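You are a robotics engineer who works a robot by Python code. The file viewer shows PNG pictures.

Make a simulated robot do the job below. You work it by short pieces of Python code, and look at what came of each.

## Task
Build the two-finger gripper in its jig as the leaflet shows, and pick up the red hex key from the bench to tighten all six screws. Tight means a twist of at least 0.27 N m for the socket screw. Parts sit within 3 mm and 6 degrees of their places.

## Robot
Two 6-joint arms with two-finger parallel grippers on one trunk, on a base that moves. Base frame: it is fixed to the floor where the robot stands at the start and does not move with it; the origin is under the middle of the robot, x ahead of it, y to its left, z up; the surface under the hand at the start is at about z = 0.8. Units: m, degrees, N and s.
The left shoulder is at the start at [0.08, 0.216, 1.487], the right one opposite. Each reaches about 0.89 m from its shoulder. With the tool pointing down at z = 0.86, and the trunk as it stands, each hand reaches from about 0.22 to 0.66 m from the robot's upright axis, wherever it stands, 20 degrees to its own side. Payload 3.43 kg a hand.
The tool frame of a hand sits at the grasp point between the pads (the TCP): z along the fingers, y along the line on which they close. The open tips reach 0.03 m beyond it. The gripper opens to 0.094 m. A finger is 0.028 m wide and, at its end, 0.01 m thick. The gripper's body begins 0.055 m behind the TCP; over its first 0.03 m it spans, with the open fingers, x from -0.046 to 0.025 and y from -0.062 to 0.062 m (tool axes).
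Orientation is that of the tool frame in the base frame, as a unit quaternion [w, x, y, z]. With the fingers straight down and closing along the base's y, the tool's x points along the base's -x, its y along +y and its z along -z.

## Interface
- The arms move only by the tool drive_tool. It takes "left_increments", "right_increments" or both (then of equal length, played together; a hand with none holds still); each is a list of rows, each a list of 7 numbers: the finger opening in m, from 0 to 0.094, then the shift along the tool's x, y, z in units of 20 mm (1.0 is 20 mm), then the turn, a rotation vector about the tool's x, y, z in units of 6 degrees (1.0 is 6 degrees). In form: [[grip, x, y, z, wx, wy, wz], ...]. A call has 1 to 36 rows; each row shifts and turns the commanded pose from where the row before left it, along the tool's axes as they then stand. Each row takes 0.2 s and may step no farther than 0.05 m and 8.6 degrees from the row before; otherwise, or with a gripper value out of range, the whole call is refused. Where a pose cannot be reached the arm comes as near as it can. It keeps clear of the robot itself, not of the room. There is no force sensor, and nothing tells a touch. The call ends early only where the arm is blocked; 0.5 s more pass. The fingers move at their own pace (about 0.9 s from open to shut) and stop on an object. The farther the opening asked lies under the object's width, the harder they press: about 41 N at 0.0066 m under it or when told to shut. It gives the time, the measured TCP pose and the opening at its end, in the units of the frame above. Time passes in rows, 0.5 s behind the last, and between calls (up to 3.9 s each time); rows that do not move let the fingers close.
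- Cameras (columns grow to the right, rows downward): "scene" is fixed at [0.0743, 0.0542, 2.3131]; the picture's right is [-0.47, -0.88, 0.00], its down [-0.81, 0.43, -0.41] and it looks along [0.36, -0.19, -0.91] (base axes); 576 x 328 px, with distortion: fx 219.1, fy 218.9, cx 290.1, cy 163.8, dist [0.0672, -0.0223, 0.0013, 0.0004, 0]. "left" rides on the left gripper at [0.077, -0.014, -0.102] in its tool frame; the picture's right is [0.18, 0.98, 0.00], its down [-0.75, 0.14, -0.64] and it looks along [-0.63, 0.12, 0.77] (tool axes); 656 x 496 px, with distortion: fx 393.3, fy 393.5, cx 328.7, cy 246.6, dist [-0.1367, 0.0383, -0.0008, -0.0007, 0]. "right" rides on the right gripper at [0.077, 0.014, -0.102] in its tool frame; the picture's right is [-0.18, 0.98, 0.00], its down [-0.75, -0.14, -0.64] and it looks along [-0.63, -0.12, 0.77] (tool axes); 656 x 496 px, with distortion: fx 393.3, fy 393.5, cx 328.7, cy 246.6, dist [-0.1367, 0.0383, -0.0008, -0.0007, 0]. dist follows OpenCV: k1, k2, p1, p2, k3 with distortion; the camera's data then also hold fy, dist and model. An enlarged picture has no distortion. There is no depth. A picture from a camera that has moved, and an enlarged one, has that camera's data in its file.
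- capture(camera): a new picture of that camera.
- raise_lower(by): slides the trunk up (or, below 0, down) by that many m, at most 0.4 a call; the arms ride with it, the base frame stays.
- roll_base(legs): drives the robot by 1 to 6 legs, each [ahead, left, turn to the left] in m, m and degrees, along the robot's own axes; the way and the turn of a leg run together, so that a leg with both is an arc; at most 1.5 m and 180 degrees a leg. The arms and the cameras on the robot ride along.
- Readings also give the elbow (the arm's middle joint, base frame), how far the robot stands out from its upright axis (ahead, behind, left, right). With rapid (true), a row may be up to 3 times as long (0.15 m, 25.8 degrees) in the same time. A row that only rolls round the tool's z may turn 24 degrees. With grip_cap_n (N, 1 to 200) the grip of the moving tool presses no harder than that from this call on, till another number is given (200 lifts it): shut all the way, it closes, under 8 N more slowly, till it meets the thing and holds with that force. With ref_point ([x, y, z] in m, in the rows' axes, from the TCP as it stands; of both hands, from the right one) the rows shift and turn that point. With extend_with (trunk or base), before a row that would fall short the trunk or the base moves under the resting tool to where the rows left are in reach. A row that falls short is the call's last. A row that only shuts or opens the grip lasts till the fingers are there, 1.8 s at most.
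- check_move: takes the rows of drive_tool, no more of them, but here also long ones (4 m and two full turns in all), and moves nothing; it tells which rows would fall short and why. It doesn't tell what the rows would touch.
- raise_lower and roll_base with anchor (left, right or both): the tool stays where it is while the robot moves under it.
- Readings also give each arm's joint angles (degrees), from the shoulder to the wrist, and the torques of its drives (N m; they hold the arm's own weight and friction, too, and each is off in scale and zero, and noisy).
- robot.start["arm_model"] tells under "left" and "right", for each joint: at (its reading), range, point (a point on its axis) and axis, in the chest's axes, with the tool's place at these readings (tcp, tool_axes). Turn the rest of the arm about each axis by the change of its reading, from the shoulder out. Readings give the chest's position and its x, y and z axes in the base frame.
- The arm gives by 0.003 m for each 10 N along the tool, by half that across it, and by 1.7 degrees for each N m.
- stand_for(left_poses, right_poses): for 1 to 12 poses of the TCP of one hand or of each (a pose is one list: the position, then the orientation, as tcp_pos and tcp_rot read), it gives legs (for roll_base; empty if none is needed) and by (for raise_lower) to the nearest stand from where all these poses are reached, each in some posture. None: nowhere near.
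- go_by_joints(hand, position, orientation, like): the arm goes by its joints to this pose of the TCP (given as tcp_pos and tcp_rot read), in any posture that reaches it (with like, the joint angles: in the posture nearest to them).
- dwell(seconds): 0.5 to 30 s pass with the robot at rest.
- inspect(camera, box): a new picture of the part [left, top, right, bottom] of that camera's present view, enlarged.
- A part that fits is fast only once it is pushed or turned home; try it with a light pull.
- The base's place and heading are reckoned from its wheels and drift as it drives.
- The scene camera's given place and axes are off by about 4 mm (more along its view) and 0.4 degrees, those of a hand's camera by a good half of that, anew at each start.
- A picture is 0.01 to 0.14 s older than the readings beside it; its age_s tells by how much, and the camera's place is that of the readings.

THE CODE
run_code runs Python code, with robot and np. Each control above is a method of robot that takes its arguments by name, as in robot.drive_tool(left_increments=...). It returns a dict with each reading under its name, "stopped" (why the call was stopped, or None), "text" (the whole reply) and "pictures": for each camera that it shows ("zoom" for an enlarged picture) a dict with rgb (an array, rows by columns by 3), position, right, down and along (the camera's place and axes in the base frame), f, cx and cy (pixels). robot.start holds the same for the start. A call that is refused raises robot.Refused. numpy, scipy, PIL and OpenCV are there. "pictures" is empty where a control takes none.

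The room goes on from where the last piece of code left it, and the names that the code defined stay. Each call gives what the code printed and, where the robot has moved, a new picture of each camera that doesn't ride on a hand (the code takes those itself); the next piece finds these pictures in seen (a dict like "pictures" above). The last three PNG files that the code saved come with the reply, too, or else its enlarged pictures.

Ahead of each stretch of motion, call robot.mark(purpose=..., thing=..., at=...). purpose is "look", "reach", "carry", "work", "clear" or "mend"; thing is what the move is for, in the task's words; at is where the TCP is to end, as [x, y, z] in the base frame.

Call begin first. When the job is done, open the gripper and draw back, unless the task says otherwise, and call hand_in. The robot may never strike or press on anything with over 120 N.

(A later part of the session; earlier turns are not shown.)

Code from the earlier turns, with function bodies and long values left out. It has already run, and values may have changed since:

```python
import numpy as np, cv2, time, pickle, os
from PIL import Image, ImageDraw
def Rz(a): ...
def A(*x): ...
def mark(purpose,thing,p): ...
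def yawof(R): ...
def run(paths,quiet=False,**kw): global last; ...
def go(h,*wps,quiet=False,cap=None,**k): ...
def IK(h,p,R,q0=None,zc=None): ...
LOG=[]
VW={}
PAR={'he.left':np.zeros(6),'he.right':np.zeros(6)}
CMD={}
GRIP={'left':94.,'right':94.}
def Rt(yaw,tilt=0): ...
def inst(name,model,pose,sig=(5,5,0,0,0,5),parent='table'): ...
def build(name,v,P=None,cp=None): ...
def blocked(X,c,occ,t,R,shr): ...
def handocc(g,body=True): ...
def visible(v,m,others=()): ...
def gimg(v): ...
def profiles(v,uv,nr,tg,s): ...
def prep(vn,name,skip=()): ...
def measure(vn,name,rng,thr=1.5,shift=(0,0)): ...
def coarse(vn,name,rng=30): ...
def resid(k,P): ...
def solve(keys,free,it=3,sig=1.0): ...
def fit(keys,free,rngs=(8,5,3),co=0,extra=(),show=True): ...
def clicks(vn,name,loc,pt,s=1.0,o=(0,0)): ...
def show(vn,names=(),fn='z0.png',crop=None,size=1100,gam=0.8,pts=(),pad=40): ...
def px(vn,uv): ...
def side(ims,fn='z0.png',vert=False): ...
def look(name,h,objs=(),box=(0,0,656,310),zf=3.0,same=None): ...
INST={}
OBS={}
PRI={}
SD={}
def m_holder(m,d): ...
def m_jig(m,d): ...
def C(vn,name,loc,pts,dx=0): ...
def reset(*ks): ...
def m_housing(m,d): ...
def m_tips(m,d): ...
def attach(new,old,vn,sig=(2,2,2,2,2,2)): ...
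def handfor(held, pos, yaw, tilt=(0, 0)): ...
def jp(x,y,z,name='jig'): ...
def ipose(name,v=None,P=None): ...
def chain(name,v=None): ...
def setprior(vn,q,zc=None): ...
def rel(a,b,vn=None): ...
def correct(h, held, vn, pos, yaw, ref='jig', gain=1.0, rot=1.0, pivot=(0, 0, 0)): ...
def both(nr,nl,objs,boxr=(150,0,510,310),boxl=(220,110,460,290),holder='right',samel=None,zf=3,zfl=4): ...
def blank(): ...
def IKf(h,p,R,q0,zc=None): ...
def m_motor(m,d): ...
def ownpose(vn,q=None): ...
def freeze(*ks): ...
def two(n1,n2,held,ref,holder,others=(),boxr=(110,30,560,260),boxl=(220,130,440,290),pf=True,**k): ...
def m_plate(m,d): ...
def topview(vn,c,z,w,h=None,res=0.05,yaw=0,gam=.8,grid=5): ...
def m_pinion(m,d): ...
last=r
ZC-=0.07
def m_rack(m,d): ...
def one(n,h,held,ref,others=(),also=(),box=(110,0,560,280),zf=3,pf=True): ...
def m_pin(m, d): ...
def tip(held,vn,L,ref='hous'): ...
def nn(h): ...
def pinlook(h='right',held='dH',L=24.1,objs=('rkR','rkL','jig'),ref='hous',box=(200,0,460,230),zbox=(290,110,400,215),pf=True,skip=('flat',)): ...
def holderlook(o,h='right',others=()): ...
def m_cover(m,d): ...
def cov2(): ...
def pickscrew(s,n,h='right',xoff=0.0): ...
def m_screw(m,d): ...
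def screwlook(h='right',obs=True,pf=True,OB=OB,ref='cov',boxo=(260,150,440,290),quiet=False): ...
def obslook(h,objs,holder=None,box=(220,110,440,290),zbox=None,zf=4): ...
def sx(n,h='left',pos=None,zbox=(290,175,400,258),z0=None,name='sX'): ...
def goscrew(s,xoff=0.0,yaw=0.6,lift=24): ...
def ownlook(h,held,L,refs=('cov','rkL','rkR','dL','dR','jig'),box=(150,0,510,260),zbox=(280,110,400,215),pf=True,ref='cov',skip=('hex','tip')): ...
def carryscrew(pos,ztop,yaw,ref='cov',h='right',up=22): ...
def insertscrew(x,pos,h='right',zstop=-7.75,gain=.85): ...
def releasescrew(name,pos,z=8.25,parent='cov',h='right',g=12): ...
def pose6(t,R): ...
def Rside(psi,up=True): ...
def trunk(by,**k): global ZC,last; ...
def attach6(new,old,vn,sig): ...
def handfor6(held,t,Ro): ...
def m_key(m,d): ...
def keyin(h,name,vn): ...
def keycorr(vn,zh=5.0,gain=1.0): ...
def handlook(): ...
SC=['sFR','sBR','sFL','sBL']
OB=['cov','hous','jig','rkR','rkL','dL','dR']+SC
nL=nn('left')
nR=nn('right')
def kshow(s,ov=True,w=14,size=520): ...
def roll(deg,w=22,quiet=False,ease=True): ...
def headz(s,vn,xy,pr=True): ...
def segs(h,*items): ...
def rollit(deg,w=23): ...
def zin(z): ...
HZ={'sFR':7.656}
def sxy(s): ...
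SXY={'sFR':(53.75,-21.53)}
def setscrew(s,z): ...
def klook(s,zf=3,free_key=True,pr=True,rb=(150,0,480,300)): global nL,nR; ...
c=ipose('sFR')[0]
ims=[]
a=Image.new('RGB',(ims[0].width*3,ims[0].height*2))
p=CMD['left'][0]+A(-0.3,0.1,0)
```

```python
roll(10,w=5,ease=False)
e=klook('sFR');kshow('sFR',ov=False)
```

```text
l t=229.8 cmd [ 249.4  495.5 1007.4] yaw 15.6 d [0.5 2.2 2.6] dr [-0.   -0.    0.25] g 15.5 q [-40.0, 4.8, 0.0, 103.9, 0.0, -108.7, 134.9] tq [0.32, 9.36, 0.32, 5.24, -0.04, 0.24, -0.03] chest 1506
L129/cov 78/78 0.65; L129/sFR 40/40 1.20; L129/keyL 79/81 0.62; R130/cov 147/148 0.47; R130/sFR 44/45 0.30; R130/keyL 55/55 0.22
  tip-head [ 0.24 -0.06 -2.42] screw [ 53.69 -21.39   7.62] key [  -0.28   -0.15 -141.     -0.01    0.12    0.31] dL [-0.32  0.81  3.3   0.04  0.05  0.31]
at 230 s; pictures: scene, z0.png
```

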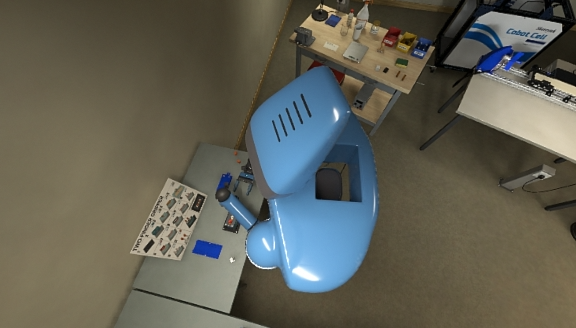

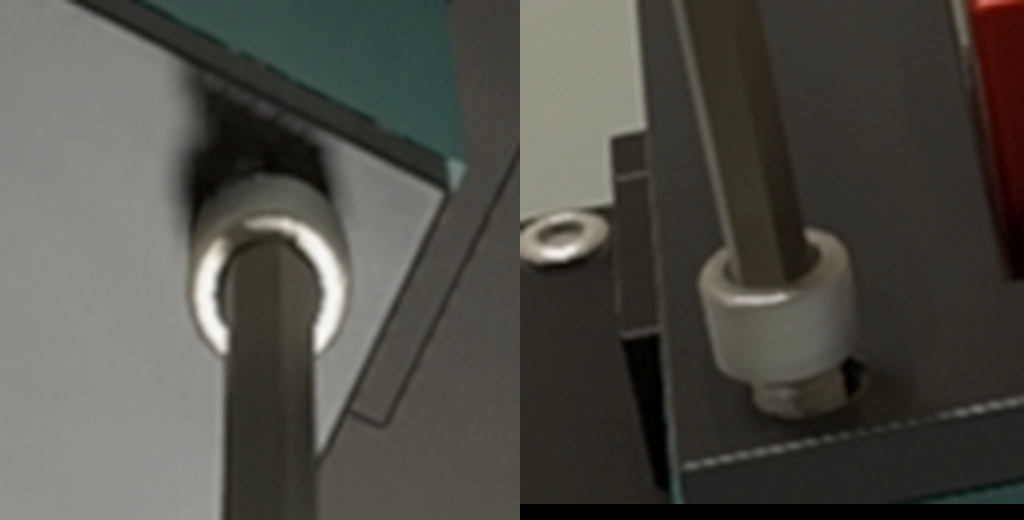

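```python
HZ['sFR']-=0.667
p=A(249.55,495.4,zin(HZ['sFR'])+5.8)
run({'left':segs('left',rollit(300),dict(p=p,n=2,ease=False),rollit(-306))})
setscrew('sFR',HZ['sFR'])
e=klook('sFR');kshow('sFR',ov=False);headz('sFR',nR,SXY['sFR'])
```

```text
l t=237.1 cmd [ 249.6  495.4 1012.5] yaw 21.6 d [-0.5  1.4  1.1] dr [-0.1  -0.06  0.32] g 15.5 q [-39.9, 4.9, 0.0, 104.6, 0.1, -109.5, 141.0] tq [0.67, 11.06, 0.43, 6.99, -0.02, -0.13, -0.04] chest 1506
L131/cov 95/95 0.79; L131/sFR 41/41 1.82; L131/keyL 81/83 0.42; R132/cov 148/148 0.46; R132/sFR 42/44 0.27; R132/keyL 55/55 0.16
  tip-head [-0.16 -0.69  2.19] screw [ 53.73 -21.53   6.99] key [  -0.49   -0.09 -141.      0.      0.18    0.2 ] dL [-0.79  0.33  2.14 -0.02 -0.    0.46]
R132 [ 53.75  -21.559   7.026] res 0.26
at 237 s; pictures: scene, z0.png
```

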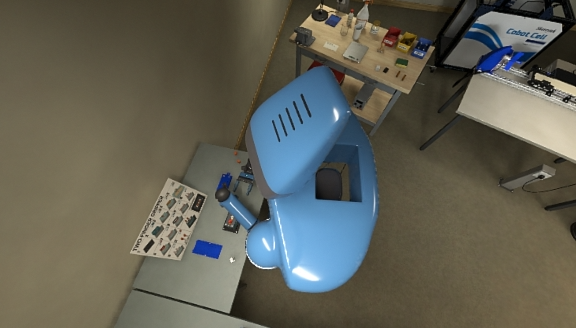

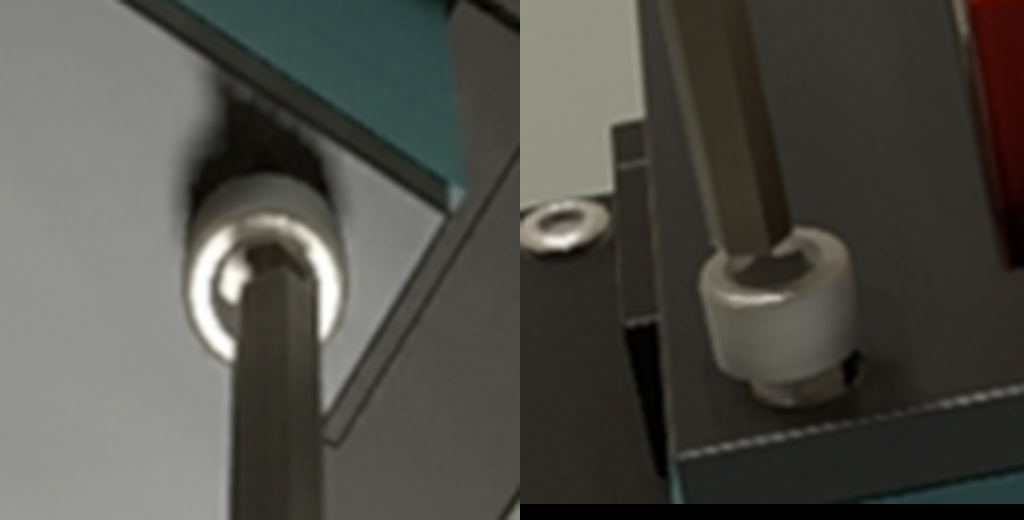

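```python
DRIFT=A(0.0,0.25)
ENT=[]
def enter(s,e,turn=10,gain=1.0,pre=0):
    c=-(e[:2]+DRIFT)*gain
    p0=CMD['left'][0];p=p0+A(*c,0);p[2]=zin(HZ[s])-pre
    its=[dict(p=A(p[0],p[1],p0[2]-max(0.0,min(1.0,e[2]-1.0))),n=1,ease=False),dict(p=p,n=2,ease=False)]
    if turn: its.append(dict(turn=[0,0,-turn],w=5,ease=False))
    run({'left':segs('left',*its)})
    e2=klook(s);ENT.append((s,np.round(e,2),np.round(c,2),np.round(e2,2)))
    return e2
e=enter('sFR',e);kshow('sFR',ov=False)
```

```text
l t=238.6 cmd [ 249.7  495.8 1006.7] yaw 11.6 d [-0.5  0.8  3.6] dr [-0.   -0.51  0.24] g 15.5 q [-39.6, 4.6, 0.0, 104.0, 0.5, -108.4, 130.8] tq [0.39, 9.47, 0.11, 6.29, 0.05, 0.14, -0.03] chest 1506
L133/cov 70/70 0.53; L133/sFR 41/41 1.10; L133/keyL 77/81 0.47; R134/cov 148/149 0.45; R134/sFR 43/43 0.41; R134/keyL 56/56 0.35
  tip-head [ 0.05 -0.06 -2.7 ] screw [ 53.71 -21.36   6.94] key [  -0.39   -0.08 -141.      0.03    0.16    0.38] dL [-1.74  0.52  3.01  0.   -0.38  0.36]
at 239 s; pictures: scene, z0.png
```

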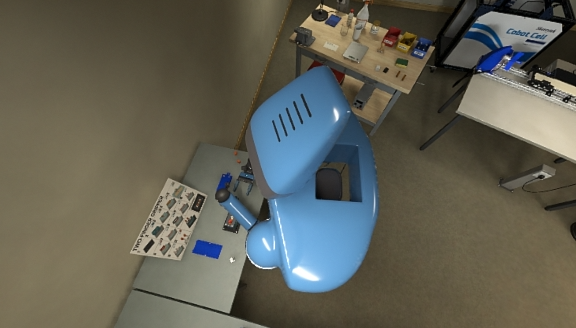

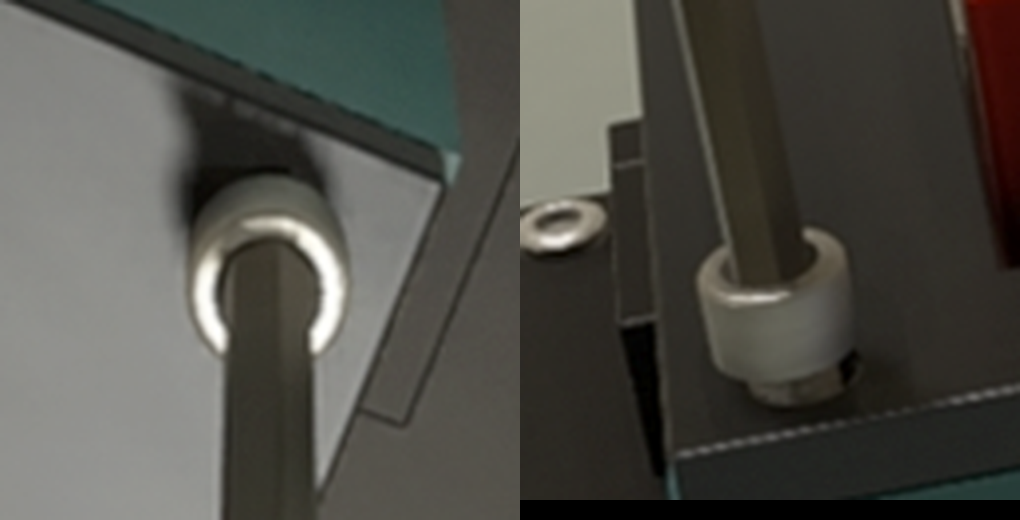

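```python
def j7(): return last['left_joint angles'][6]
def j7cmd(): return IK('left',*CMD['left'],zc=ZC)[0][6]
def cycle(s,deg,back=306,lift=5.8):
    HZ[s]-=0.8*300/360 if deg>285 else 0.8*deg/360
    p=CMD['left'][0].copy();p[2]=zin(HZ[s])+lift
    run({'left':segs('left',rollit(deg),dict(p=p,n=2,ease=False),rollit(-back))})
    setscrew(s,HZ[s]);e=klook(s);z=headz(s,nR,SXY[s],pr=False);print('  head z predicted %.2f seen %.2f'%(HZ[s],z))
    return e,z
e,z=cycle('sFR',296)
assert abs(z-HZ['sFR'])<.15 and np.linalg.norm(e[:2])<1.5
e=enter('sFR',e)
assert e[2]<-2
e,z=cycle('sFR',296)
kshow('sFR',ov=False)
```

```text
l t=245.6 cmd [ 249.7  495.8 1011.8] yaw 21.6 d [0.7 1.3 1.3] dr [-0.   -0.    0.09] g 15.5 q [-40.0, 4.8, 0.0, 104.5, 0.0, -109.1, 140.9] tq [-0.1, 10.77, 0.06, 7.18, -0.07, 0.06, -0.07] chest 1506
L135/cov 93/93 0.65; L135/sFR 41/41 1.60; L135/keyL 80/83 0.51; R136/cov 145/145 0.42; R136/sFR 39/41 0.25; R136/keyL 56/56 0.13
  tip-head [ 0.22 -0.18  1.73] screw [ 53.77 -21.41   6.3 ] key [  -0.52   -0.12 -141.     -0.      0.19    0.26] dL [-0.49  0.16  1.66  0.15  0.01  0.3 ]
  head z predicted 6.36 seen 6.35
l t=247.0 cmd [ 249.5  495.8 1006. ] yaw 11.6 d [1.3 1.  3.2] dr [ 0.15 -0.05  0.1 ] g 15.5 q [-40.0, 4.8, 0.0, 103.7, 0.0, -108.4, 131.0] tq [0.42, 9.87, 0.23, 5.35, -0.02, 0.04, -0.03] chest 1507
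L137/cov 70/70 0.66; L137/sFR 41/41 1.25; L137/keyL 79/81 0.55; R138/cov 147/147 0.44; R138/sFR 40/41 0.39; R138/keyL 56/56 0.34
  tip-head [ 0.05 -0.06 -2.69] screw [ 53.76 -21.33   6.28] key [  -0.52   -0.16 -141.      0.      0.21    0.37] dL [-0.34  0.52  3.02  0.09  0.04  0.33]
l t=253.9 cmd [ 249.5  495.8 1011.1] yaw 21.6 d [0.3 0.8 1. ] dr [ 0.02 -0.26 -0.02] g 15.5 q [-39.9, 4.8, 0.0, 104.3, 0.2, -109.0, 140.9] tq [0.75, 11.02, 0.37, 6.66, 0.04, -0.15, 0.0] chest 1506
L139/cov 93/93 1.24; L139/sFR 40/41 1.11; L139/keyL 80/83 0.54; R140/cov 146/146 0.50; R140/sFR 40/41 0.39; R140/keyL 56/56 0.22
  tip-head [1.01 0.83 1.65] screw [ 53.67 -21.54   5.59] key [  -0.34   -0.09 -141.      0.01    0.13    0.26] dL [ 0.05  1.05  1.54  0.13 -0.08  0.29]
  head z predicted 5.69 seen 5.66
at 254 s; pictures: scene, z0.png
```

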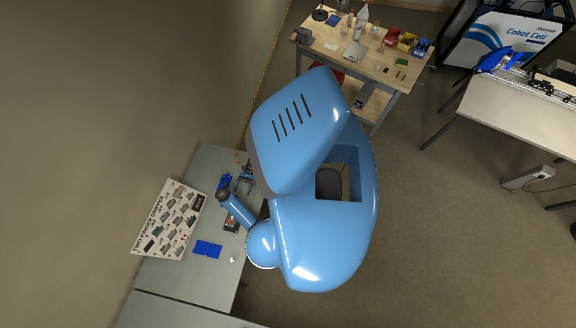

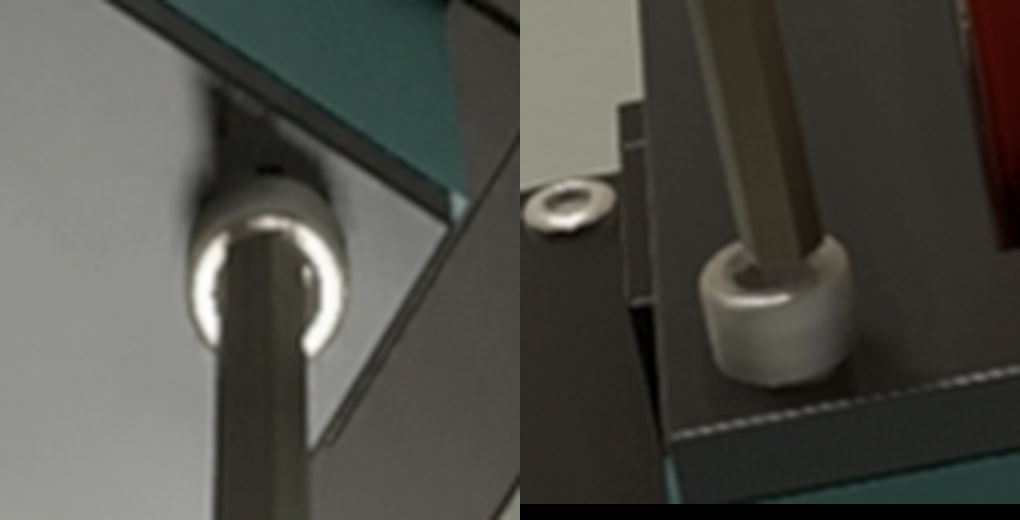

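```python
for n in['R122','R126','R132','R134','R136','R138','R140']: print(n,np.round(PAR['d.'+n],2))
def refit(s,pairs,pr=True):
    ks=[(v,o) for pr_ in pairs for v in pr_ for o in VW[v]['objs']]
    PRI['p.hous']=(PAR['p.hous'].copy(),A(.6,.6,.01,.01,.01,.5))
    fr=['d.'+v for pr_ in pairs for v in pr_]+['p.hous','p.'+s,'p.keyL']
    fit(ks,fr,rngs=(6,4,3),show=False)
    for a,b in pairs:
        t=ipose('keyL',VW[a])[0];c=ipose(s)[0]+A(0,0,5.1)
        if pr: print(a,'tip-head',np.round(t-c,2),'hous',np.round(PAR['p.hous'],2),'dL',np.round(PAR['d.'+a],2),'dR',np.round(PAR['d.'+b],2),[(k[1],round(float(np.median(abs(resid(k,PAR)))),2)) for k in ks if k[0] in(a,b) and k in OBS and len(OBS[k]['idx']) and k[1] in('cov','jig',s)])
    return t-c
h0=PAR['p.hous'].copy()
for pr_,z in((('L121','R122'),7.69),(('L135','R136'),6.36),(('L139','R140'),5.69)):
    PAR['p.hous']=h0.copy();setscrew('sFR',z);e=refit('sFR',[pr_])
side([show(nL,['cov','jig','sFR','sBR','dR','rkR','keyL'],fn=None,size=900),show(nR,['cov','jig','sFR','sBR','dR','rkR','keyL'],fn=None,size=900)])
```

```text
R122 [-0.6   0.12 -0.02 -0.1   0.13  0.11]
R126 [-0.4   0.23  0.2  -0.12  0.09  0.12]
R132 [-0.56  0.26  0.11 -0.08  0.11  0.16]
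R134 [-0.57  0.24  0.07 -0.04  0.11  0.19]
R136 [-0.64  0.54 -0.   -0.07  0.11  0.2 ]
R138 [-0.68  0.28  0.03 -0.07  0.12  0.19]
R140 [-0.51  1.32 -0.04  0.01  0.12  0.39]
L121 tip-head [-1.06 -0.07  1.56] hous [-0.71  0.28  7.11 -0.03 -0.01  0.25] dL [-1.61  0.05  1.02  0.12 -0.12  0.22] dR [-0.42 -0.46  0.06 -0.13  0.14 -0.06] [('cov', 0.95), ('jig', 0.3), ('sFR', 1.13), ('cov', 0.45), ('jig', 0.34), ('sFR', 0.35)]
L135 tip-head [ 0.15 -0.22  1.55] hous [-0.64  0.13  7.11 -0.03 -0.01  0.11] dL [-0.55 -0.24  1.49  0.1  -0.01  0.06] dR [-0.45 -0.52  0.03 -0.11  0.13 -0.07] [('cov', 0.83), ('jig', 0.19), ('sFR', 1.62), ('cov', 0.43), ('jig', 0.37), ('sFR', 0.25)]
L139 tip-head [0.79 0.84 1.79] hous [-0.56 -0.13  7.11 -0.03 -0.01 -0.16] dL [ 0.06  0.56  1.73  0.06 -0.14 -0.02] dR [-0.47 -0.4  -0.06 -0.13  0.15 -0.05] [('cov', 0.9), ('jig', 0.2), ('sFR', 1.32), ('cov', 0.44), ('jig', 0.4), ('sFR', 0.3)]
at 254 s; pictures: z0.png
```

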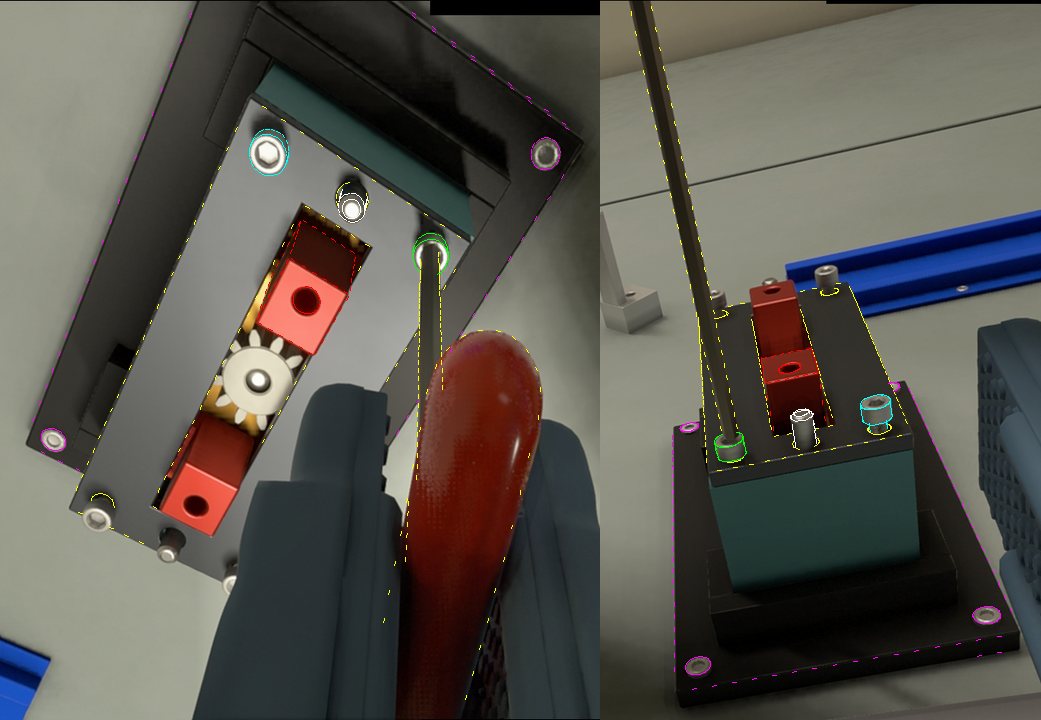

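```python
def klook(s,zf=3,pr=True,rb=(150,0,500,400)):
    global nL,nR
    objs=list(OB)+['keyL']
    nL=nn('left');vl=look(nL,'left',objs,box=(110,0,460,260),zf=zf);vl['skip']=dict(VW['L109']['skip'])
    nR=nn('right');vr=look(nR,'right',objs,box=rb,zf=zf);vr['skip']=dict(VW['L109']['skip']);vr['holder']=nL
    for n in objs:
        if INST[n][0]=='screw':
            vl['skip'][n]=('hex','tip');vr['skip'][n]=('hex','tip')
    vl['skip']['keyL']=('tip',);vr['skip']['keyL']=('tip',)
    ks=[(v,o) for v in(nL,nR) for o in objs]
    PRI['p.keyL']=(PAR['p.keyL'].copy(),A(.3,.3,0,.2,.2,.3));PRI['p.hous']=(PAR['p.hous'].copy(),A(.5,.5,.01,.01,.01,.4))
    fit([k for k in ks if k[1]!='keyL'],['d.'+nL,'d.'+nR,'p.hous'],rngs=(8,5),show=False)
    fit(ks,['d.'+nL,'d.'+nR,'p.hous','p.'+s,'p.keyL'],rngs=(6,4,3),show=False)
    t=ipose('keyL',VW[nL])[0];c=ipose(s)[0]+A(0,0,5.1)
    if pr:
        print('  '+'; '.join(f"{k[0]}/{k[1]} {len(OBS[k]['idx'])} {np.median(abs(resid(k,PAR))):.2f}" for k in ks if k in OBS and len(OBS[k]['idx']) and k[1] in(s,'keyL','cov')))
        print('  tip-head',np.round(t-c,2),'screw',np.round(PAR['p.'+s][:3],2),'hous',np.round(PAR['p.hous'][[0,1,5]],2),'key',np.round(PAR['p.keyL'],2),'dL',np.round(PAR['d.'+nL],2))
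    for n in(nL,nR): VW[n].pop('gi',None)
    return t-c
def centre(s,e,tol=0.75,nmax=2):
    for i in range(nmax):
        if np.linalg.norm(e[:2]+DRIFT)<=tol: break
        go('left',dict(p=CMD['left'][0]+A(*(-(e[:2]+DRIFT)*0.85),0),n=1),ease=False);e=klook(s)
    return e
e=centre('sFR',e)
e=enter('sFR',e);kshow('sFR',ov=False)
```

```text
l t=254.4 cmd [ 248.8  494.8 1011.1] yaw 21.6 d [-0.6  0.8  1.7] dr [-0.04 -0.16 -0.14] g 15.5 q [-39.9, 4.5, 0.0, 104.7, 0.3, -109.1, 140.7] tq [0.21, 10.61, 0.15, 7.08, -0.06, 0.03, -0.03] chest 1506
  L141/cov 93 0.95; L141/sFR 41 1.70; L141/keyL 81 0.43; R142/cov 143 0.47; R142/sFR 41 0.35; R142/keyL 56 0.22
  tip-head [-0.44 -0.91  1.66] screw [ 53.83 -21.48   5.65] hous [-0.53 -0.13 -0.22] key [  -0.7    -0.15 -141.     -0.01    0.26    0.24] dL [-0.44 -0.38  1.62  0.03 -0.15 -0.08]
l t=254.7 cmd [ 249.2  495.4 1011.1] yaw 21.6 d [-0.9  0.3  1.8] dr [-0.04 -0.16 -0.14] g 15.5 q [-39.9, 4.5, 0.0, 104.7, 0.3, -109.1, 140.7] tq [0.33, 10.6, 0.29, 6.72, 0.0, -0.02, -0.02] chest 1506
  L143/cov 93 0.98; L143/sFR 39 1.67; L143/keyL 80 0.47; R144/cov 145 0.48; R144/sFR 39 0.27; R144/keyL 56 0.18
  tip-head [-0.34 -0.85  1.73] screw [ 53.74 -21.47   5.64] hous [-0.52 -0.14 -0.22] key [  -0.72   -0.14 -141.      0.      0.26    0.25] dL [-0.77 -0.89  1.68  0.03 -0.15 -0.11]
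l t=256.3 cmd [ 249.5  496.  1005.3] yaw 11.6 d [-0.4  0.8  6.4] dr [ 0.15 -0.05 -0.01] g 15.5 q [-39.9, 5.0, 0.0, 103.9, 0.0, -108.7, 130.7] tq [-0.15, 8.19, 0.23, 3.79, -0.05, 0.32, -0.06] chest 1506
  L145/cov 70 0.72; L145/sFR 40 1.51; L145/keyL 78 0.49; R146/cov 147 0.44; R146/sFR 39 0.36; R146/keyL 56 0.32
  tip-head [0.27 1.05 0.1 ] screw [ 53.78 -21.28   5.6 ] hous [-0.54 -0.08 -0.18] key [  -0.65   -0.23 -141.     -0.03    0.26    0.37] dL [-0.2   0.59  5.82  0.06 -0.03 -0.04]
at 256 s; pictures: scene, z0.png
```

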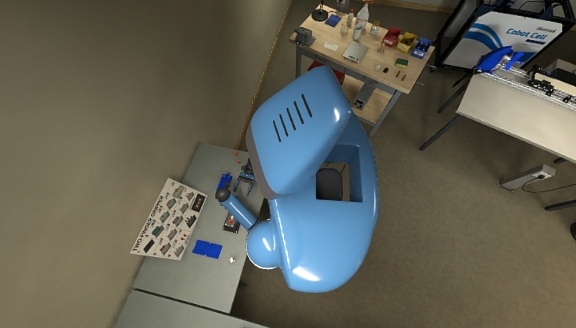

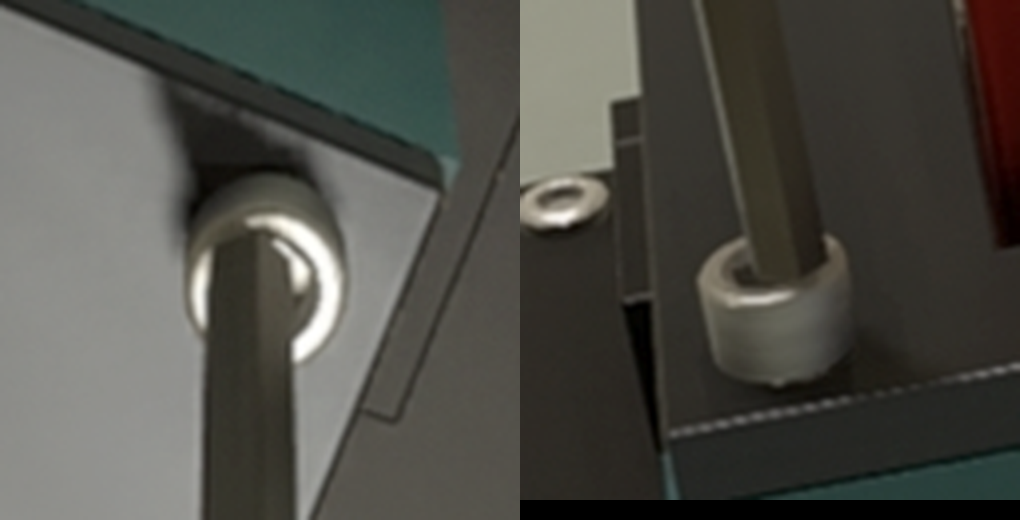

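```python
def hop(s,e,back=10,turn=10):
    p=CMD['left'][0]+A(-e[0],-e[1],0);zi=zin(HZ[s])
    its=[dict(p=A(p[0],p[1],zi+5.6),turn=[0,0,back],w=6,n=2,ease=False),dict(p=A(p[0],p[1],zi+4.8),n=1,ease=False),dict(p=A(p[0],p[1],zi),n=3,ease=False)]
    if turn: its.append(dict(turn=[0,0,-turn],w=5,ease=False))
    mark('mend','red hex key into the screw socket',A(p[0],p[1],zi))
    run({'left':segs('left',*its)})
    e2=klook(s);ENT.append((s,'hop',np.round(e,2),np.round(e2,2)))
    return e2
e=hop('sFR',e);kshow('sFR',ov=False)
```

```text
l t=258.2 cmd [ 249.3  495.  1005.3] yaw 11.6 d [-0.3  1.7  3. ] dr [ 0.05 -0.36 -0.23] g 15.5 q [-39.8, 4.4, 0.0, 104.0, 0.2, -108.2, 130.6] tq [0.87, 9.45, 0.67, 6.02, -0.13, -0.22, -0.04] chest 1506
  L147/cov 70 0.73; L147/sFR 41 1.29; L147/keyL 78 0.53; R148/cov 146 0.50; R148/sFR 39 0.51; R148/keyL 56 0.33
  tip-head [-0.13 -0.1  -2.93] screw [ 53.79 -21.28   5.6 ] hous [-0.61 -0.09 -0.18] key [  -0.61   -0.34 -141.     -0.07    0.24    0.37] dL [-0.89  0.46  2.79  0.11 -0.21 -0.12]
at 258 s; pictures: scene, z0.png
```

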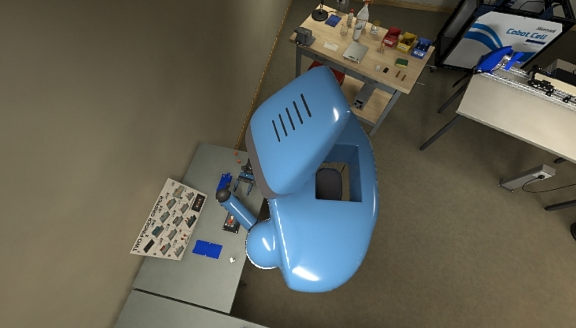

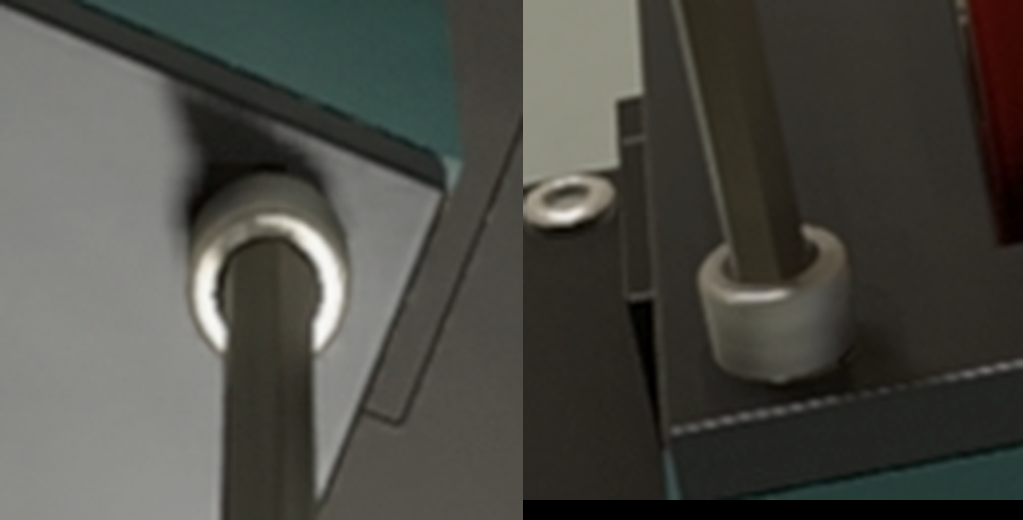

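```python
def tq7(): return last['left_joint torques'][6]
def creep(total,step=6,thr=0.16):
    done=0;out=[]
    while done<total-1e-6:
        st=min(step,total-done);go('left',dict(turn=[0,0,-st],w=24),ease=False,quiet=True);done+=st
        out.append((round(done,1),last['t'],j7(),tq7(),round(1000*last['left_gripper_width'],1)))
        if abs(tq7())>thr or last['stopped']: break
    print(out);return done
mark('work','tighten the front right cover screw with the red hex key',CMD['left'][0])
roll(232)
assert abs(tq7())<.2
d=creep(64,8)
e=klook('sFR');kshow('sFR',ov=False);headz('sFR',nR,SXY['sFR'])
```

```text
l t=261.3 cmd [ 249.3  495.  1005.3] yaw 139.6 d [-0.6  1.3  2.5] dr [ 0.23 -0.11  1.8 ] g 16.5 q [-39.9, 4.4, 0.0, 103.9, 0.1, -108.1, -99.4] tq [-0.72, 8.95, 0.08, 6.1, 0.42, -0.07, -0.98] chest 1506
Traceback (most recent call last):
  File "code134", line 11, in <module>
    assert abs(tq7())<.2
           ^^^^^^^^^^^^^
AssertionError
at 261 s; pictures: scene
```

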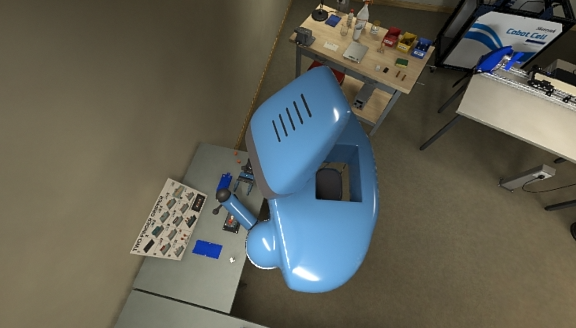

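```python
HZ['sFR']=5.25;PAR['p.sFR'][2]=5.25;PRI['p.sFR']=(PAR['p.sFR'].copy(),A(.15,.15,.5,0,0,0))
kk=PAR['p.keyL'].copy()
e=klook('sFR');kshow('sFR',ov=False);headz('sFR',nR,SXY['sFR'])
fit([(nL,'keyL')],['p.keyL'],rngs=(20,10,5,3),show=False)
PRI['p.keyL']=(PAR['p.keyL'].copy(),A(.3,.3,0,.2,.2,10));fit([(nL,'keyL')],['p.keyL'],rngs=(30,20,10,5,3))
side([show(nL,['keyL'],fn=None,size=800),show(nR,['cov','sFR','sBR','dR'],fn=None,size=900)],'z1.png')
```

```text
L149/cov 58 1.52; L149/sFR 39 0.22; L149/keyL 68 0.93; R150/cov 140 0.48; R150/sFR 37 0.18; R150/keyL 54 0.34
  tip-head [ 0.13 -0.21 -3.2 ] screw [ 53.99 -21.42   5.27] hous [-0.35  0.47 -0.65] key [  -0.17   -0.01 -141.      0.09    0.12    0.65] dL [-0.79 -0.17  2.19  0.17 -0.12  1.78]
R150 [ 53.75  -21.444   5.154] res 0.18
L149/keyL 71/77 0.86
p.keyL [  -0.62   -0.15 -141.      0.01    0.19    3.54] +- [0.25 0.07 0.   0.03 0.1  0.1 ]
at 261 s; pictures: z0.png, z1.png
```

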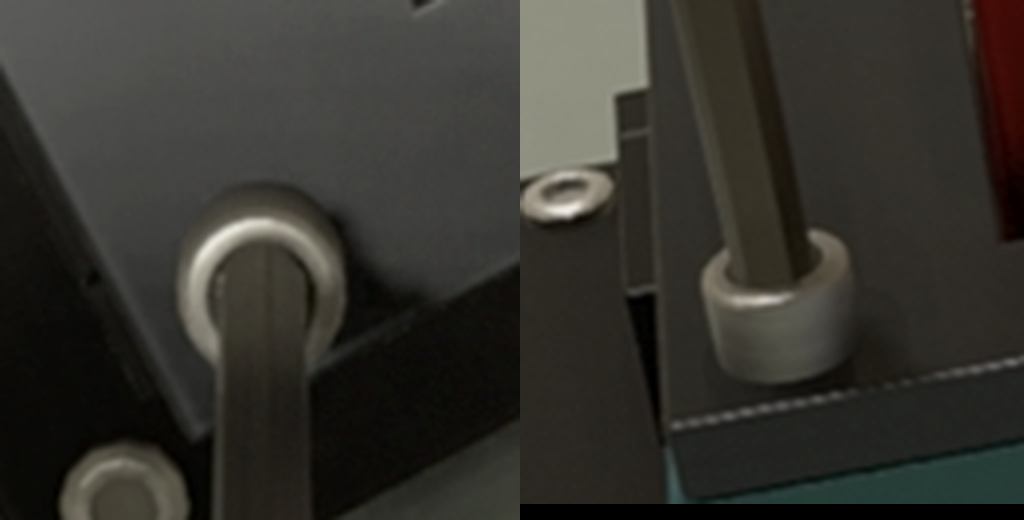

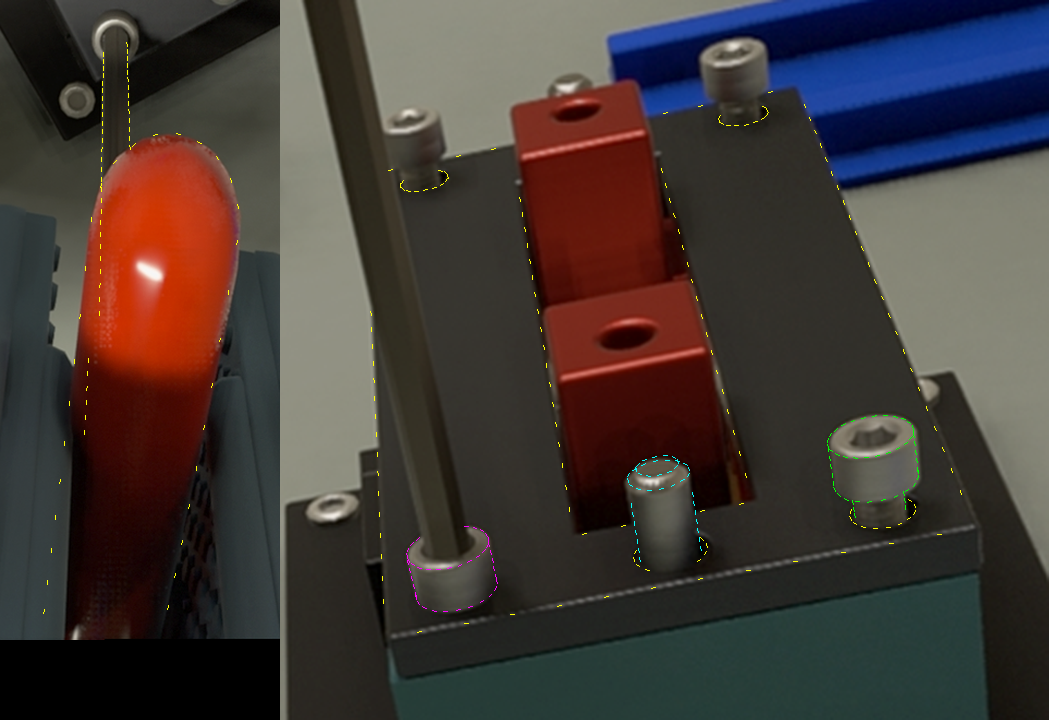

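```python
hcur=PAR['p.hous'].copy()
for a,b,z in(('L111','R112',8.35),('L115','R116',8.35),('L121','R122',7.69),('L125','R126',7.69),('L131','R132',7.03),('L135','R136',6.36),('L139','R140',5.68),('L141','R142',5.68),('L143','R144',5.68)):
    VW[a]['skip']['keyL']=();VW[b]['skip']['keyL']=('tip',)
    PAR['p.keyL']=A(-.2,0,-140.55,0,.1,.1);PRI['p.keyL']=(PAR['p.keyL'].copy(),A(.6,.6,0,.3,.3,.5));setscrew('sFR',z)
    PAR['p.hous']=h0.copy()
    refit('sFR',[(a,b)],pr=False);t=refit('sFR',[(a,b)],pr=False)
    print(a,np.round(t,2),np.round(PAR['p.keyL'],2),np.round(SD['p.keyL'][:2],2),np.round(PAR['p.hous'][[0,1,5]],2),np.round(PAR['p.sFR'][:3],2),'cmd',np.round(VW[a]['cmd'][0],2),'tipw-cmd',np.round(ipose('keyL',VW[a])[0]-VW[a]['cmd'][0],2))
    for n in(a,b): VW[n].pop('gi',None)
PAR['p.hous']=hcur.copy()
for s in SC:
    c=ipose(s)[0];print(s,np.round(c,1),IK('left',A(c[0],c[1],1014),Rt(27.5),q0=[-39.9,4.4,0,103.9,.1,-108,140],zc=ZC))
```

```text
L111 [-0.33  0.95  2.96] [   0.07    0.22 -140.55    0.1     0.03    0.13] [0.08 0.04] [-0.65  0.42  0.52] [ 53.72 -21.35   8.29] cmd [ 249.48  496.46 1014.74] tipw-cmd [  -1.18    0.9  -139.03]
L115 [-0.03  0.14  1.42] [  -0.02    0.17 -140.55    0.11    0.06    0.32] [0.08 0.04] [-0.62  0.42  0.49] [ 53.66 -21.44   8.32] cmd [ 249.03  495.61 1013.54] tipw-cmd [  -0.47    0.83 -139.35]
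L121 [-1.02 -0.05  2.05] [  -0.05    0.11 -140.55    0.08    0.08    0.31] [0.09 0.04] [-0.69  0.27  0.25] [ 53.77 -21.3    7.64] cmd [ 248.93  495.61 1013.62] tipw-cmd [  -1.4     0.41 -139.46]
L125 [ 0.29 -0.27  1.51] [  -0.16    0.07 -140.55    0.06    0.12    0.28] [0.09 0.04] [-0.71  0.31  0.23] [ 53.63 -21.42   7.63] cmd [ 249.68  495.41 1012.85] tipw-cmd [  -1.02    0.28 -139.25]
L131 [ 0.05 -0.61  2.42] [  -0.21   -0.08 -140.55    0.01    0.14    0.29] [0.1  0.04] [-0.61  0.17  0.14] [ 53.76 -21.47   7.  ] cmd [ 249.55  495.4  1012.48] tipw-cmd [  -0.93   -0.31 -138.61]
L135 [ 0.44 -0.13  1.97] [  -0.25   -0.12 -140.55   -0.02    0.15    0.26] [0.1  0.04] [-0.62  0.12  0.11] [ 53.76 -21.35   6.3 ] cmd [ 249.71  495.84 1011.82] tipw-cmd [  -0.71   -0.24 -139.09]
L139 [1.3  1.01 2.19] [  -0.13   -0.11 -140.55   -0.03    0.09    0.14] [0.1  0.04] [-0.55 -0.13 -0.18] [ 53.73 -21.29   5.61] cmd [ 249.49  495.77 1011.15] tipw-cmd [   0.3     0.51 -138.88]
L141 [ 0.15 -0.88  2.14] [  -0.18   -0.14 -140.55   -0.06    0.12    0.04] [0.1  0.04] [-0.53 -0.09 -0.22] [ 53.71 -21.37   5.61] cmd [ 248.82  494.84 1011.15] tipw-cmd [  -0.19   -0.52 -138.94]
L143 [ 0.22 -0.85  2.31] [  -0.19   -0.13 -140.55   -0.07    0.11    0.02] [0.1  0.04] [-0.53 -0.1  -0.21] [ 53.68 -21.35   5.59] cmd [ 249.19  495.4  1011.15] tipw-cmd [  -0.52   -1.04 -138.79]
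sFR [248.5 495.4 865. ] (array([ -39.9,    4.8,    0. ,  104.6,    0. , -109.4,  146.7]), 0.0)
sBR [248.8 537.4 867.8] (array([ -37.2,   10.5,    0. ,   97.3,    0. , -107.9,  143.9]), 0.0)
sFL [141.4 495.4 867.3] (array([ -24. ,   -1.2,    0. ,  111.6,   -0. , -110.4,  130.8]), 0.0)
sBL [141.2 537.5 867.6] (array([ -22.5,    5.1,    0. ,  104.3,   -0. , -109.4,  129.3]), 0.0)
at 261 s; pictures: none, as the robot has not moved
```

```python
for a,b,z in(('L113','R114',8.35),('L117','R118',8.35),('L123','R124',7.69),('L127','R128',7.69),('L129','R130',7.69),('L133','R134',7.03),('L137','R138',6.36),('L145','R146',5.68),('L147','R148',5.68)):
    VW[a]['skip']['keyL']=() if a in('L113','L123','L145') else ('tip',);VW[b]['skip']['keyL']=('tip',)
    PAR['p.keyL']=A(-.15,0,-140.55,0,.1,.1);PRI['p.keyL']=(PAR['p.keyL'].copy(),A(.2,.4,0,.3,.3,.5));setscrew('sFR',z)
    PAR['p.hous']=h0.copy()
    refit('sFR',[(a,b)],pr=False);t=refit('sFR',[(a,b)],pr=False)
    print(a,np.round(t,2),np.round(PAR['p.keyL'],2),np.round(PAR['p.hous'][[0,1,5]],2),'cmd',np.round(VW[a]['cmd'][0],2),'tipw-cmd',np.round(ipose('keyL',VW[a])[0]-VW[a]['cmd'][0],2))
    for n in(a,b): VW[n].pop('gi',None)
PAR['p.hous']=hcur.copy();PAR['p.keyL']=A(-.18,-.13,-140.55,-.06,.11,.1)
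setscrew('sFR',5.16)
import resource; print(resource.getrusage(resource.RUSAGE_SELF).ru_maxrss/1e6)
```

```text
L113 [1.17 0.12 0.8 ] [  -0.02    0.17 -140.55    0.1     0.06    0.24] [-0.64  0.53  0.48] cmd [ 250.03  495.61 1007.74] tipw-cmd [  -0.28    0.91 -134.18]
L117 [-0.02 -0.07 -2.08] [  -0.23    0.13 -140.55    0.08    0.14    0.18] [-0.63  0.44  0.48] cmd [ 248.93  495.61 1008.04] tipw-cmd [  -0.35    0.69 -137.37]
L123 [-0.7   0.35  0.76] [  -0.03    0.11 -140.55    0.07    0.07    0.26] [-0.6   0.34  0.22] cmd [ 249.33  495.61 1007.35] tipw-cmd [  -1.45    0.88 -134.51]
L127 [ 0.16 -0.04  0.3 ] [  -0.22    0.03 -140.55    0.05    0.14    0.27] [-0.61  0.37  0.23] cmd [ 249.38  495.51 1007.35] tipw-cmd [  -0.69    0.56 -134.97]
L129 [ 0.17 -0.05 -2.25] [  -0.25   -0.15 -140.55   -0.01    0.17    0.37] [-0.64  0.33  0.2 ] cmd [ 249.38  495.51 1007.35] tipw-cmd [  -0.66    0.47 -137.49]
L133 [ 0.17 -0.02 -2.4 ] [  -0.23   -0.08 -140.55    0.01    0.15    0.33] [-0.63  0.18  0.15] cmd [ 249.71  495.84 1006.68] tipw-cmd [  -0.98    0.02 -137.66]
L137 [ 0.24  0.16 -2.5 ] [  -0.22   -0.12 -140.55   -0.      0.15    0.34] [-0.67  0.16  0.13] cmd [ 249.49  495.77 1006.02] tipw-cmd [  -0.69    0.13 -137.74]
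L145 [0.73 1.09 0.64] [  -0.2    -0.18 -140.55   -0.03    0.14    0.35] [-0.55 -0.08 -0.18] cmd [ 249.53  496.   1005.35] tipw-cmd [  -0.27    0.49 -134.69]
L147 [ 0.33  0.04 -2.43] [  -0.14   -0.26 -140.55   -0.06    0.12    0.34] [-0.63 -0.09 -0.16] cmd [ 249.26  494.95 1005.35] tipw-cmd [  -0.46    0.42 -137.73]
3.466944
at 261 s; pictures: none, as the robot has not moved
```

```python
for v in VW.values(): v.pop('gi',None)
OFF=A(-0.55,0.55)       # tip minus command, on landing
def headw(s): return ipose(s)[0]+A(0,0,5.1)
def unload(deg): return dict(turn=[0,0,deg],w=24,ease=False)
def tonext(s,yaw,unl,clear=24,hover=6.5):
    p0=CMD['left'][0].copy();c=headw(s);pe=A(c[0]-OFF[0],c[1]-OFF[1],zin(HZ[s])+hover)
    y0=yawof(CMD['left'][1])+unl;q=IK('left',pe,Rt(yaw),q0=[-30,4,0,104,0,-108,130],zc=ZC)[0];print('goal q',q)
    want=q[6]-(j7()+unl)+(q[0]-last['left_joint angles'][0]);tr=(yaw-y0)%360
    tr=min([tr-360,tr,tr+360],key=lambda x:abs(x-want));print('turn',tr,want)
    zt=max(p0[2],pe[2]-hover)+clear;d=pe-p0;d[2]=0
    its=[unload(unl),dict(p=p0+A(0,0,7),n=2,ease=False),
         dict(wps=[dict(p=A(p0[0],p0[1],zt-4)+.03*d,turn=[0,0,tr*.14],w=23,n=1.5),dict(p=A(p0[0],p0[1],zt)+.2*d,turn=[0,0,tr*.14],w=23),dict(p=A(p0[0],p0[1],zt)+.85*d,turn=[0,0,tr*.46],w=23,v=25),dict(p=A(pe[0],pe[1],zt-5),turn=[0,0,tr*.14],w=23),dict(p=pe,turn=[0,0,tr*.12],w=23,v=7)],blend=15)]
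    return segs('left',*its),pe
for s in('sBL','sFL','sBR'): HZ[s]=8.35
SXY.update(sBL=(-53.6,20.8),sFL=(-53.5,-21.4),sBR=(53.9,20.7))
ps,pe=tonext('sBL',27.5,8)
print(len(ps),np.round([p[0] for p in ps],1).tolist())
mark('carry','red hex key to the back left cover screw',pe)
run({'left':ps},rapid=True)
PRI['p.sBL']=(PAR['p.sBL'].copy(),A(.4,.4,.3,1,1,0))
_k=klook
def klook(s,zf=3,pr=True,rb=(150,0,500,400),free=None):
    global nL,nR
    objs=list(OB)+['keyL']
    nL=nn('left');vl=look(nL,'left',objs,box=LBOX,zf=zf);vl['skip']=dict(VW['L109']['skip'])
    nR=nn('right');vr=look(nR,'right',objs,box=rb,zf=zf);vr['skip']=dict(VW['L109']['skip']);vr['holder']=nL
    for n in objs:
        if INST[n][0]=='screw':
            vl['skip'][n]=('hex','tip');vr['skip'][n]=('hex','tip')
    if free is None: free=CMD['left'][0][2]>zin(HZ[s])+4
    vl['skip']['keyL']=() if free else ('tip',);vr['skip']['keyL']=('tip',)
    ks=[(v,o) for v in(nL,nR) for o in objs]
    k0=PAR['p.keyL'].copy()
    PRI['p.keyL']=(k0.copy(),A(.3 if free else .1,.3,0,.2,.2,.5));PRI['p.hous']=(PAR['p.hous'].copy(),A(.5,.5,.01,.01,.01,.4))
    fit([k for k in ks if k[1]!='keyL'],['d.'+nL,'d.'+nR,'p.hous'],rngs=(10,6),show=False)
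    fit(ks,['d.'+nL,'d.'+nR,'p.hous','p.'+s,'p.keyL'],rngs=(6,4,3),show=False)
    t=ipose('keyL',VW[nL])[0];c=headw(s);TIPW[:]=t
    if pr:
        print('  '+'; '.join(f"{k[0]}/{k[1]} {len(OBS[k]['idx'])} {np.median(abs(resid(k,PAR))):.2f}" for k in ks if k in OBS and len(OBS[k]['idx']) and k[1] in(s,'keyL','cov')))
        print('  tip-head',np.round(t-c,2),'tip-cmd',np.round(t-CMD['left'][0],2),'screw',np.round(PAR['p.'+s][:3],2),'hous',np.round(PAR['p.hous'][[0,1,5]],2),'key',np.round(PAR['p.keyL'],2))
    if not free: PAR['p.keyL']=k0
    for n in(nL,nR): VW[n].pop('gi',None)
    return t-c
LBOX=(150,0,500,260);TIPW=np.zeros(3)
e=klook('sBL');kshow('sBL',ov=True)
c=headw('sBL');topview(nL,c[:2],c[2],12,12,res=0.025,gam=0.8,grid=50).save('z1.png')
```

```text
goal q [ -22.6    5.1    0.   104.4   -0.  -109.5  129.4]
turn 239.90000000000003 238.10000000000002
17 [[249.3, 495.0, 1005.3], [249.3, 495.0, 1008.8], [249.3, 495.0, 1012.3], [248.6, 495.2, 1015.5], [247.2, 495.8, 1022.3], [241.2, 498.1, 1028.8], [229.9, 502.5, 1031.3], [217.2, 507.5, 1032.0], [204.0, 512.7, 1032.0], [190.8, 517.8, 1032.0], [177.5, 523.0, 1032.0], [164.3, 528.2, 1032.0], [152.7, 532.7, 1030.4], [144.0, 536.1, 1026.8], [141.8, 537.0, 1021.2], [141.8, 537.0, 1016.6], [141.8, 537.0, 1014.5]]
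l t=265.0 cmd [ 141.8  537.  1014.5] yaw 27.5 d [0.  1.3 0.4] dr [ 0.01 -0.41 -0.01] g 15.6 q [-22.3, 5.0, 0.0, 104.6, 0.3, -109.4, 129.3] tq [0.29, 11.26, 0.16, 7.0, -0.01, 0.02, -0.02] chest 1506
  L151/cov 90 1.24; L151/sBL 41 0.86; L151/keyL 91 0.69; R152/cov 147 0.57; R152/sBL 51 0.57; R152/keyL 44 0.25
  tip-head [0.03 0.21 2.88] tip-cmd [  -0.6     0.59 -139.01] screw [-53.68  20.83   8.13] hous [-0.28  0.31 -0.52] key [   0.1    -0.31 -140.55   -0.09    0.02    0.37]
at 265 s; pictures: scene, z0.png, z1.png
```

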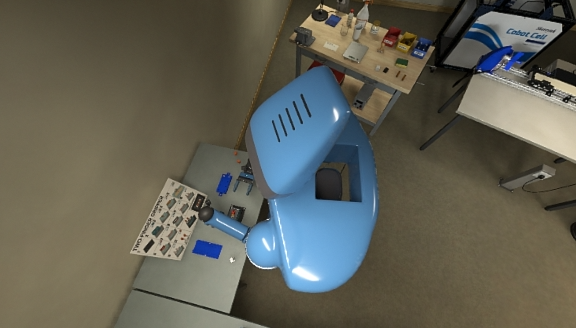

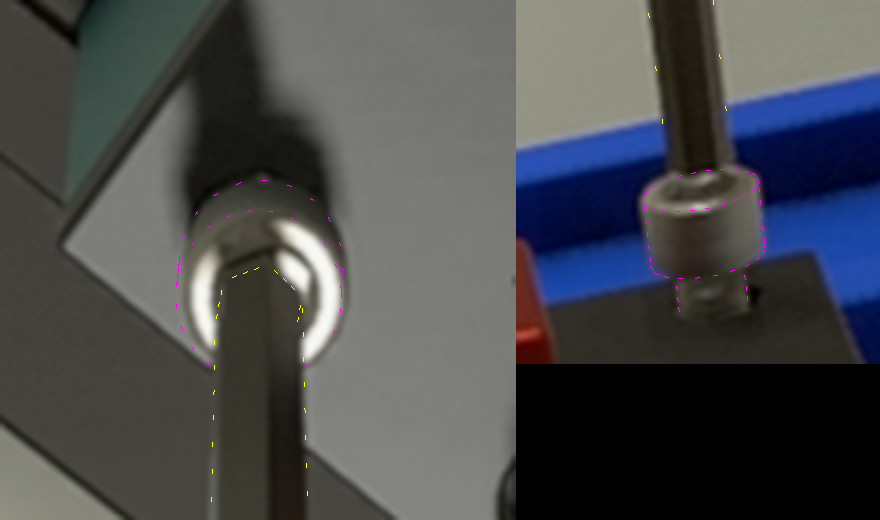

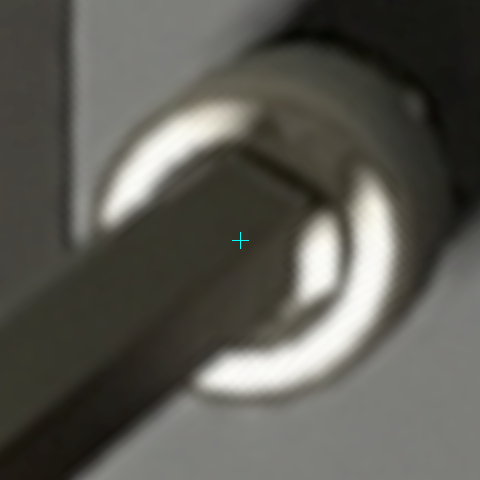

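```python
ESTAR=A(0.18,-0.05)
def aim(s,e,wh=(0.35,0.25)):
    hov=TIPW[:2]-CMD['left'][0][:2]
    off=OFF+A(*wh)*(hov-OFFH)
    return headw(s)[:2]+ESTAR-off
OFFH=A(-0.7,0.1)
def enter2(s,xy,wig=0.8,turns=(0,0,2,3,3,2),look_=True):
    zi=zin(HZ[s]);R=CMD['left'][1];ps=[];zs=[min(5.2,CMD['left'][0][2]-zi-.3),4.2,3.1,2.6,1.5,0];ws=[0,0,wig,-wig,0,0]
    for z,w_,t in zip(zs,ws,turns):
        R=Rz(-t)@R;ps.append((A(xy[0]+w_,xy[1],zi+z),R,GRIP['left']))
    e0=TIPW-headw(s);hov=TIPW[:2]-CMD['left'][0][:2]
    run({'left':ps})
    e2=klook(s);ENT.append((s,'e2',np.round(e0,2),np.round(hov,2),np.round(e2,2),np.round(TIPW[:2]-xy,2)))
    return e2
mark('work','turn the back left cover screw in with the red hex key',A(*CMD['left'][0][:2],zin(8.35)))
e=enter2('sBL',CMD['left'][0][:2]+A(.15,-.25),wig=0.5,turns=(0,0,0,1,2,2));kshow('sBL',ov=False)
```

```text
l t=266.7 cmd [ 141.9  536.7 1008. ] yaw 22.5 d [-0.4  2.2  5. ] dr [ 0.02 -0.26 -0.  ] g 15.6 q [-22.3, 5.1, 0.0, 104.0, 0.2, -109.1, 124.3] tq [-0.05, 6.86, 0.31, 3.94, -0.19, 0.47, -0.03] chest 1507
  L153/cov 86 1.11; L153/sBL 40 1.29; L153/keyL 80 0.57; R154/cov 147 0.50; R154/sBL 46 0.73; R154/keyL 45 0.30
  tip-head [-0.11 -0.14 -0.15] tip-cmd [  -0.88    0.57 -135.57] screw [-53.66  20.75   8.1 ] hous [-0.31  0.44 -0.56] key [   0.07   -0.57 -140.55   -0.19    0.03    0.39]
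at 267 s; pictures: scene, z0.png
```

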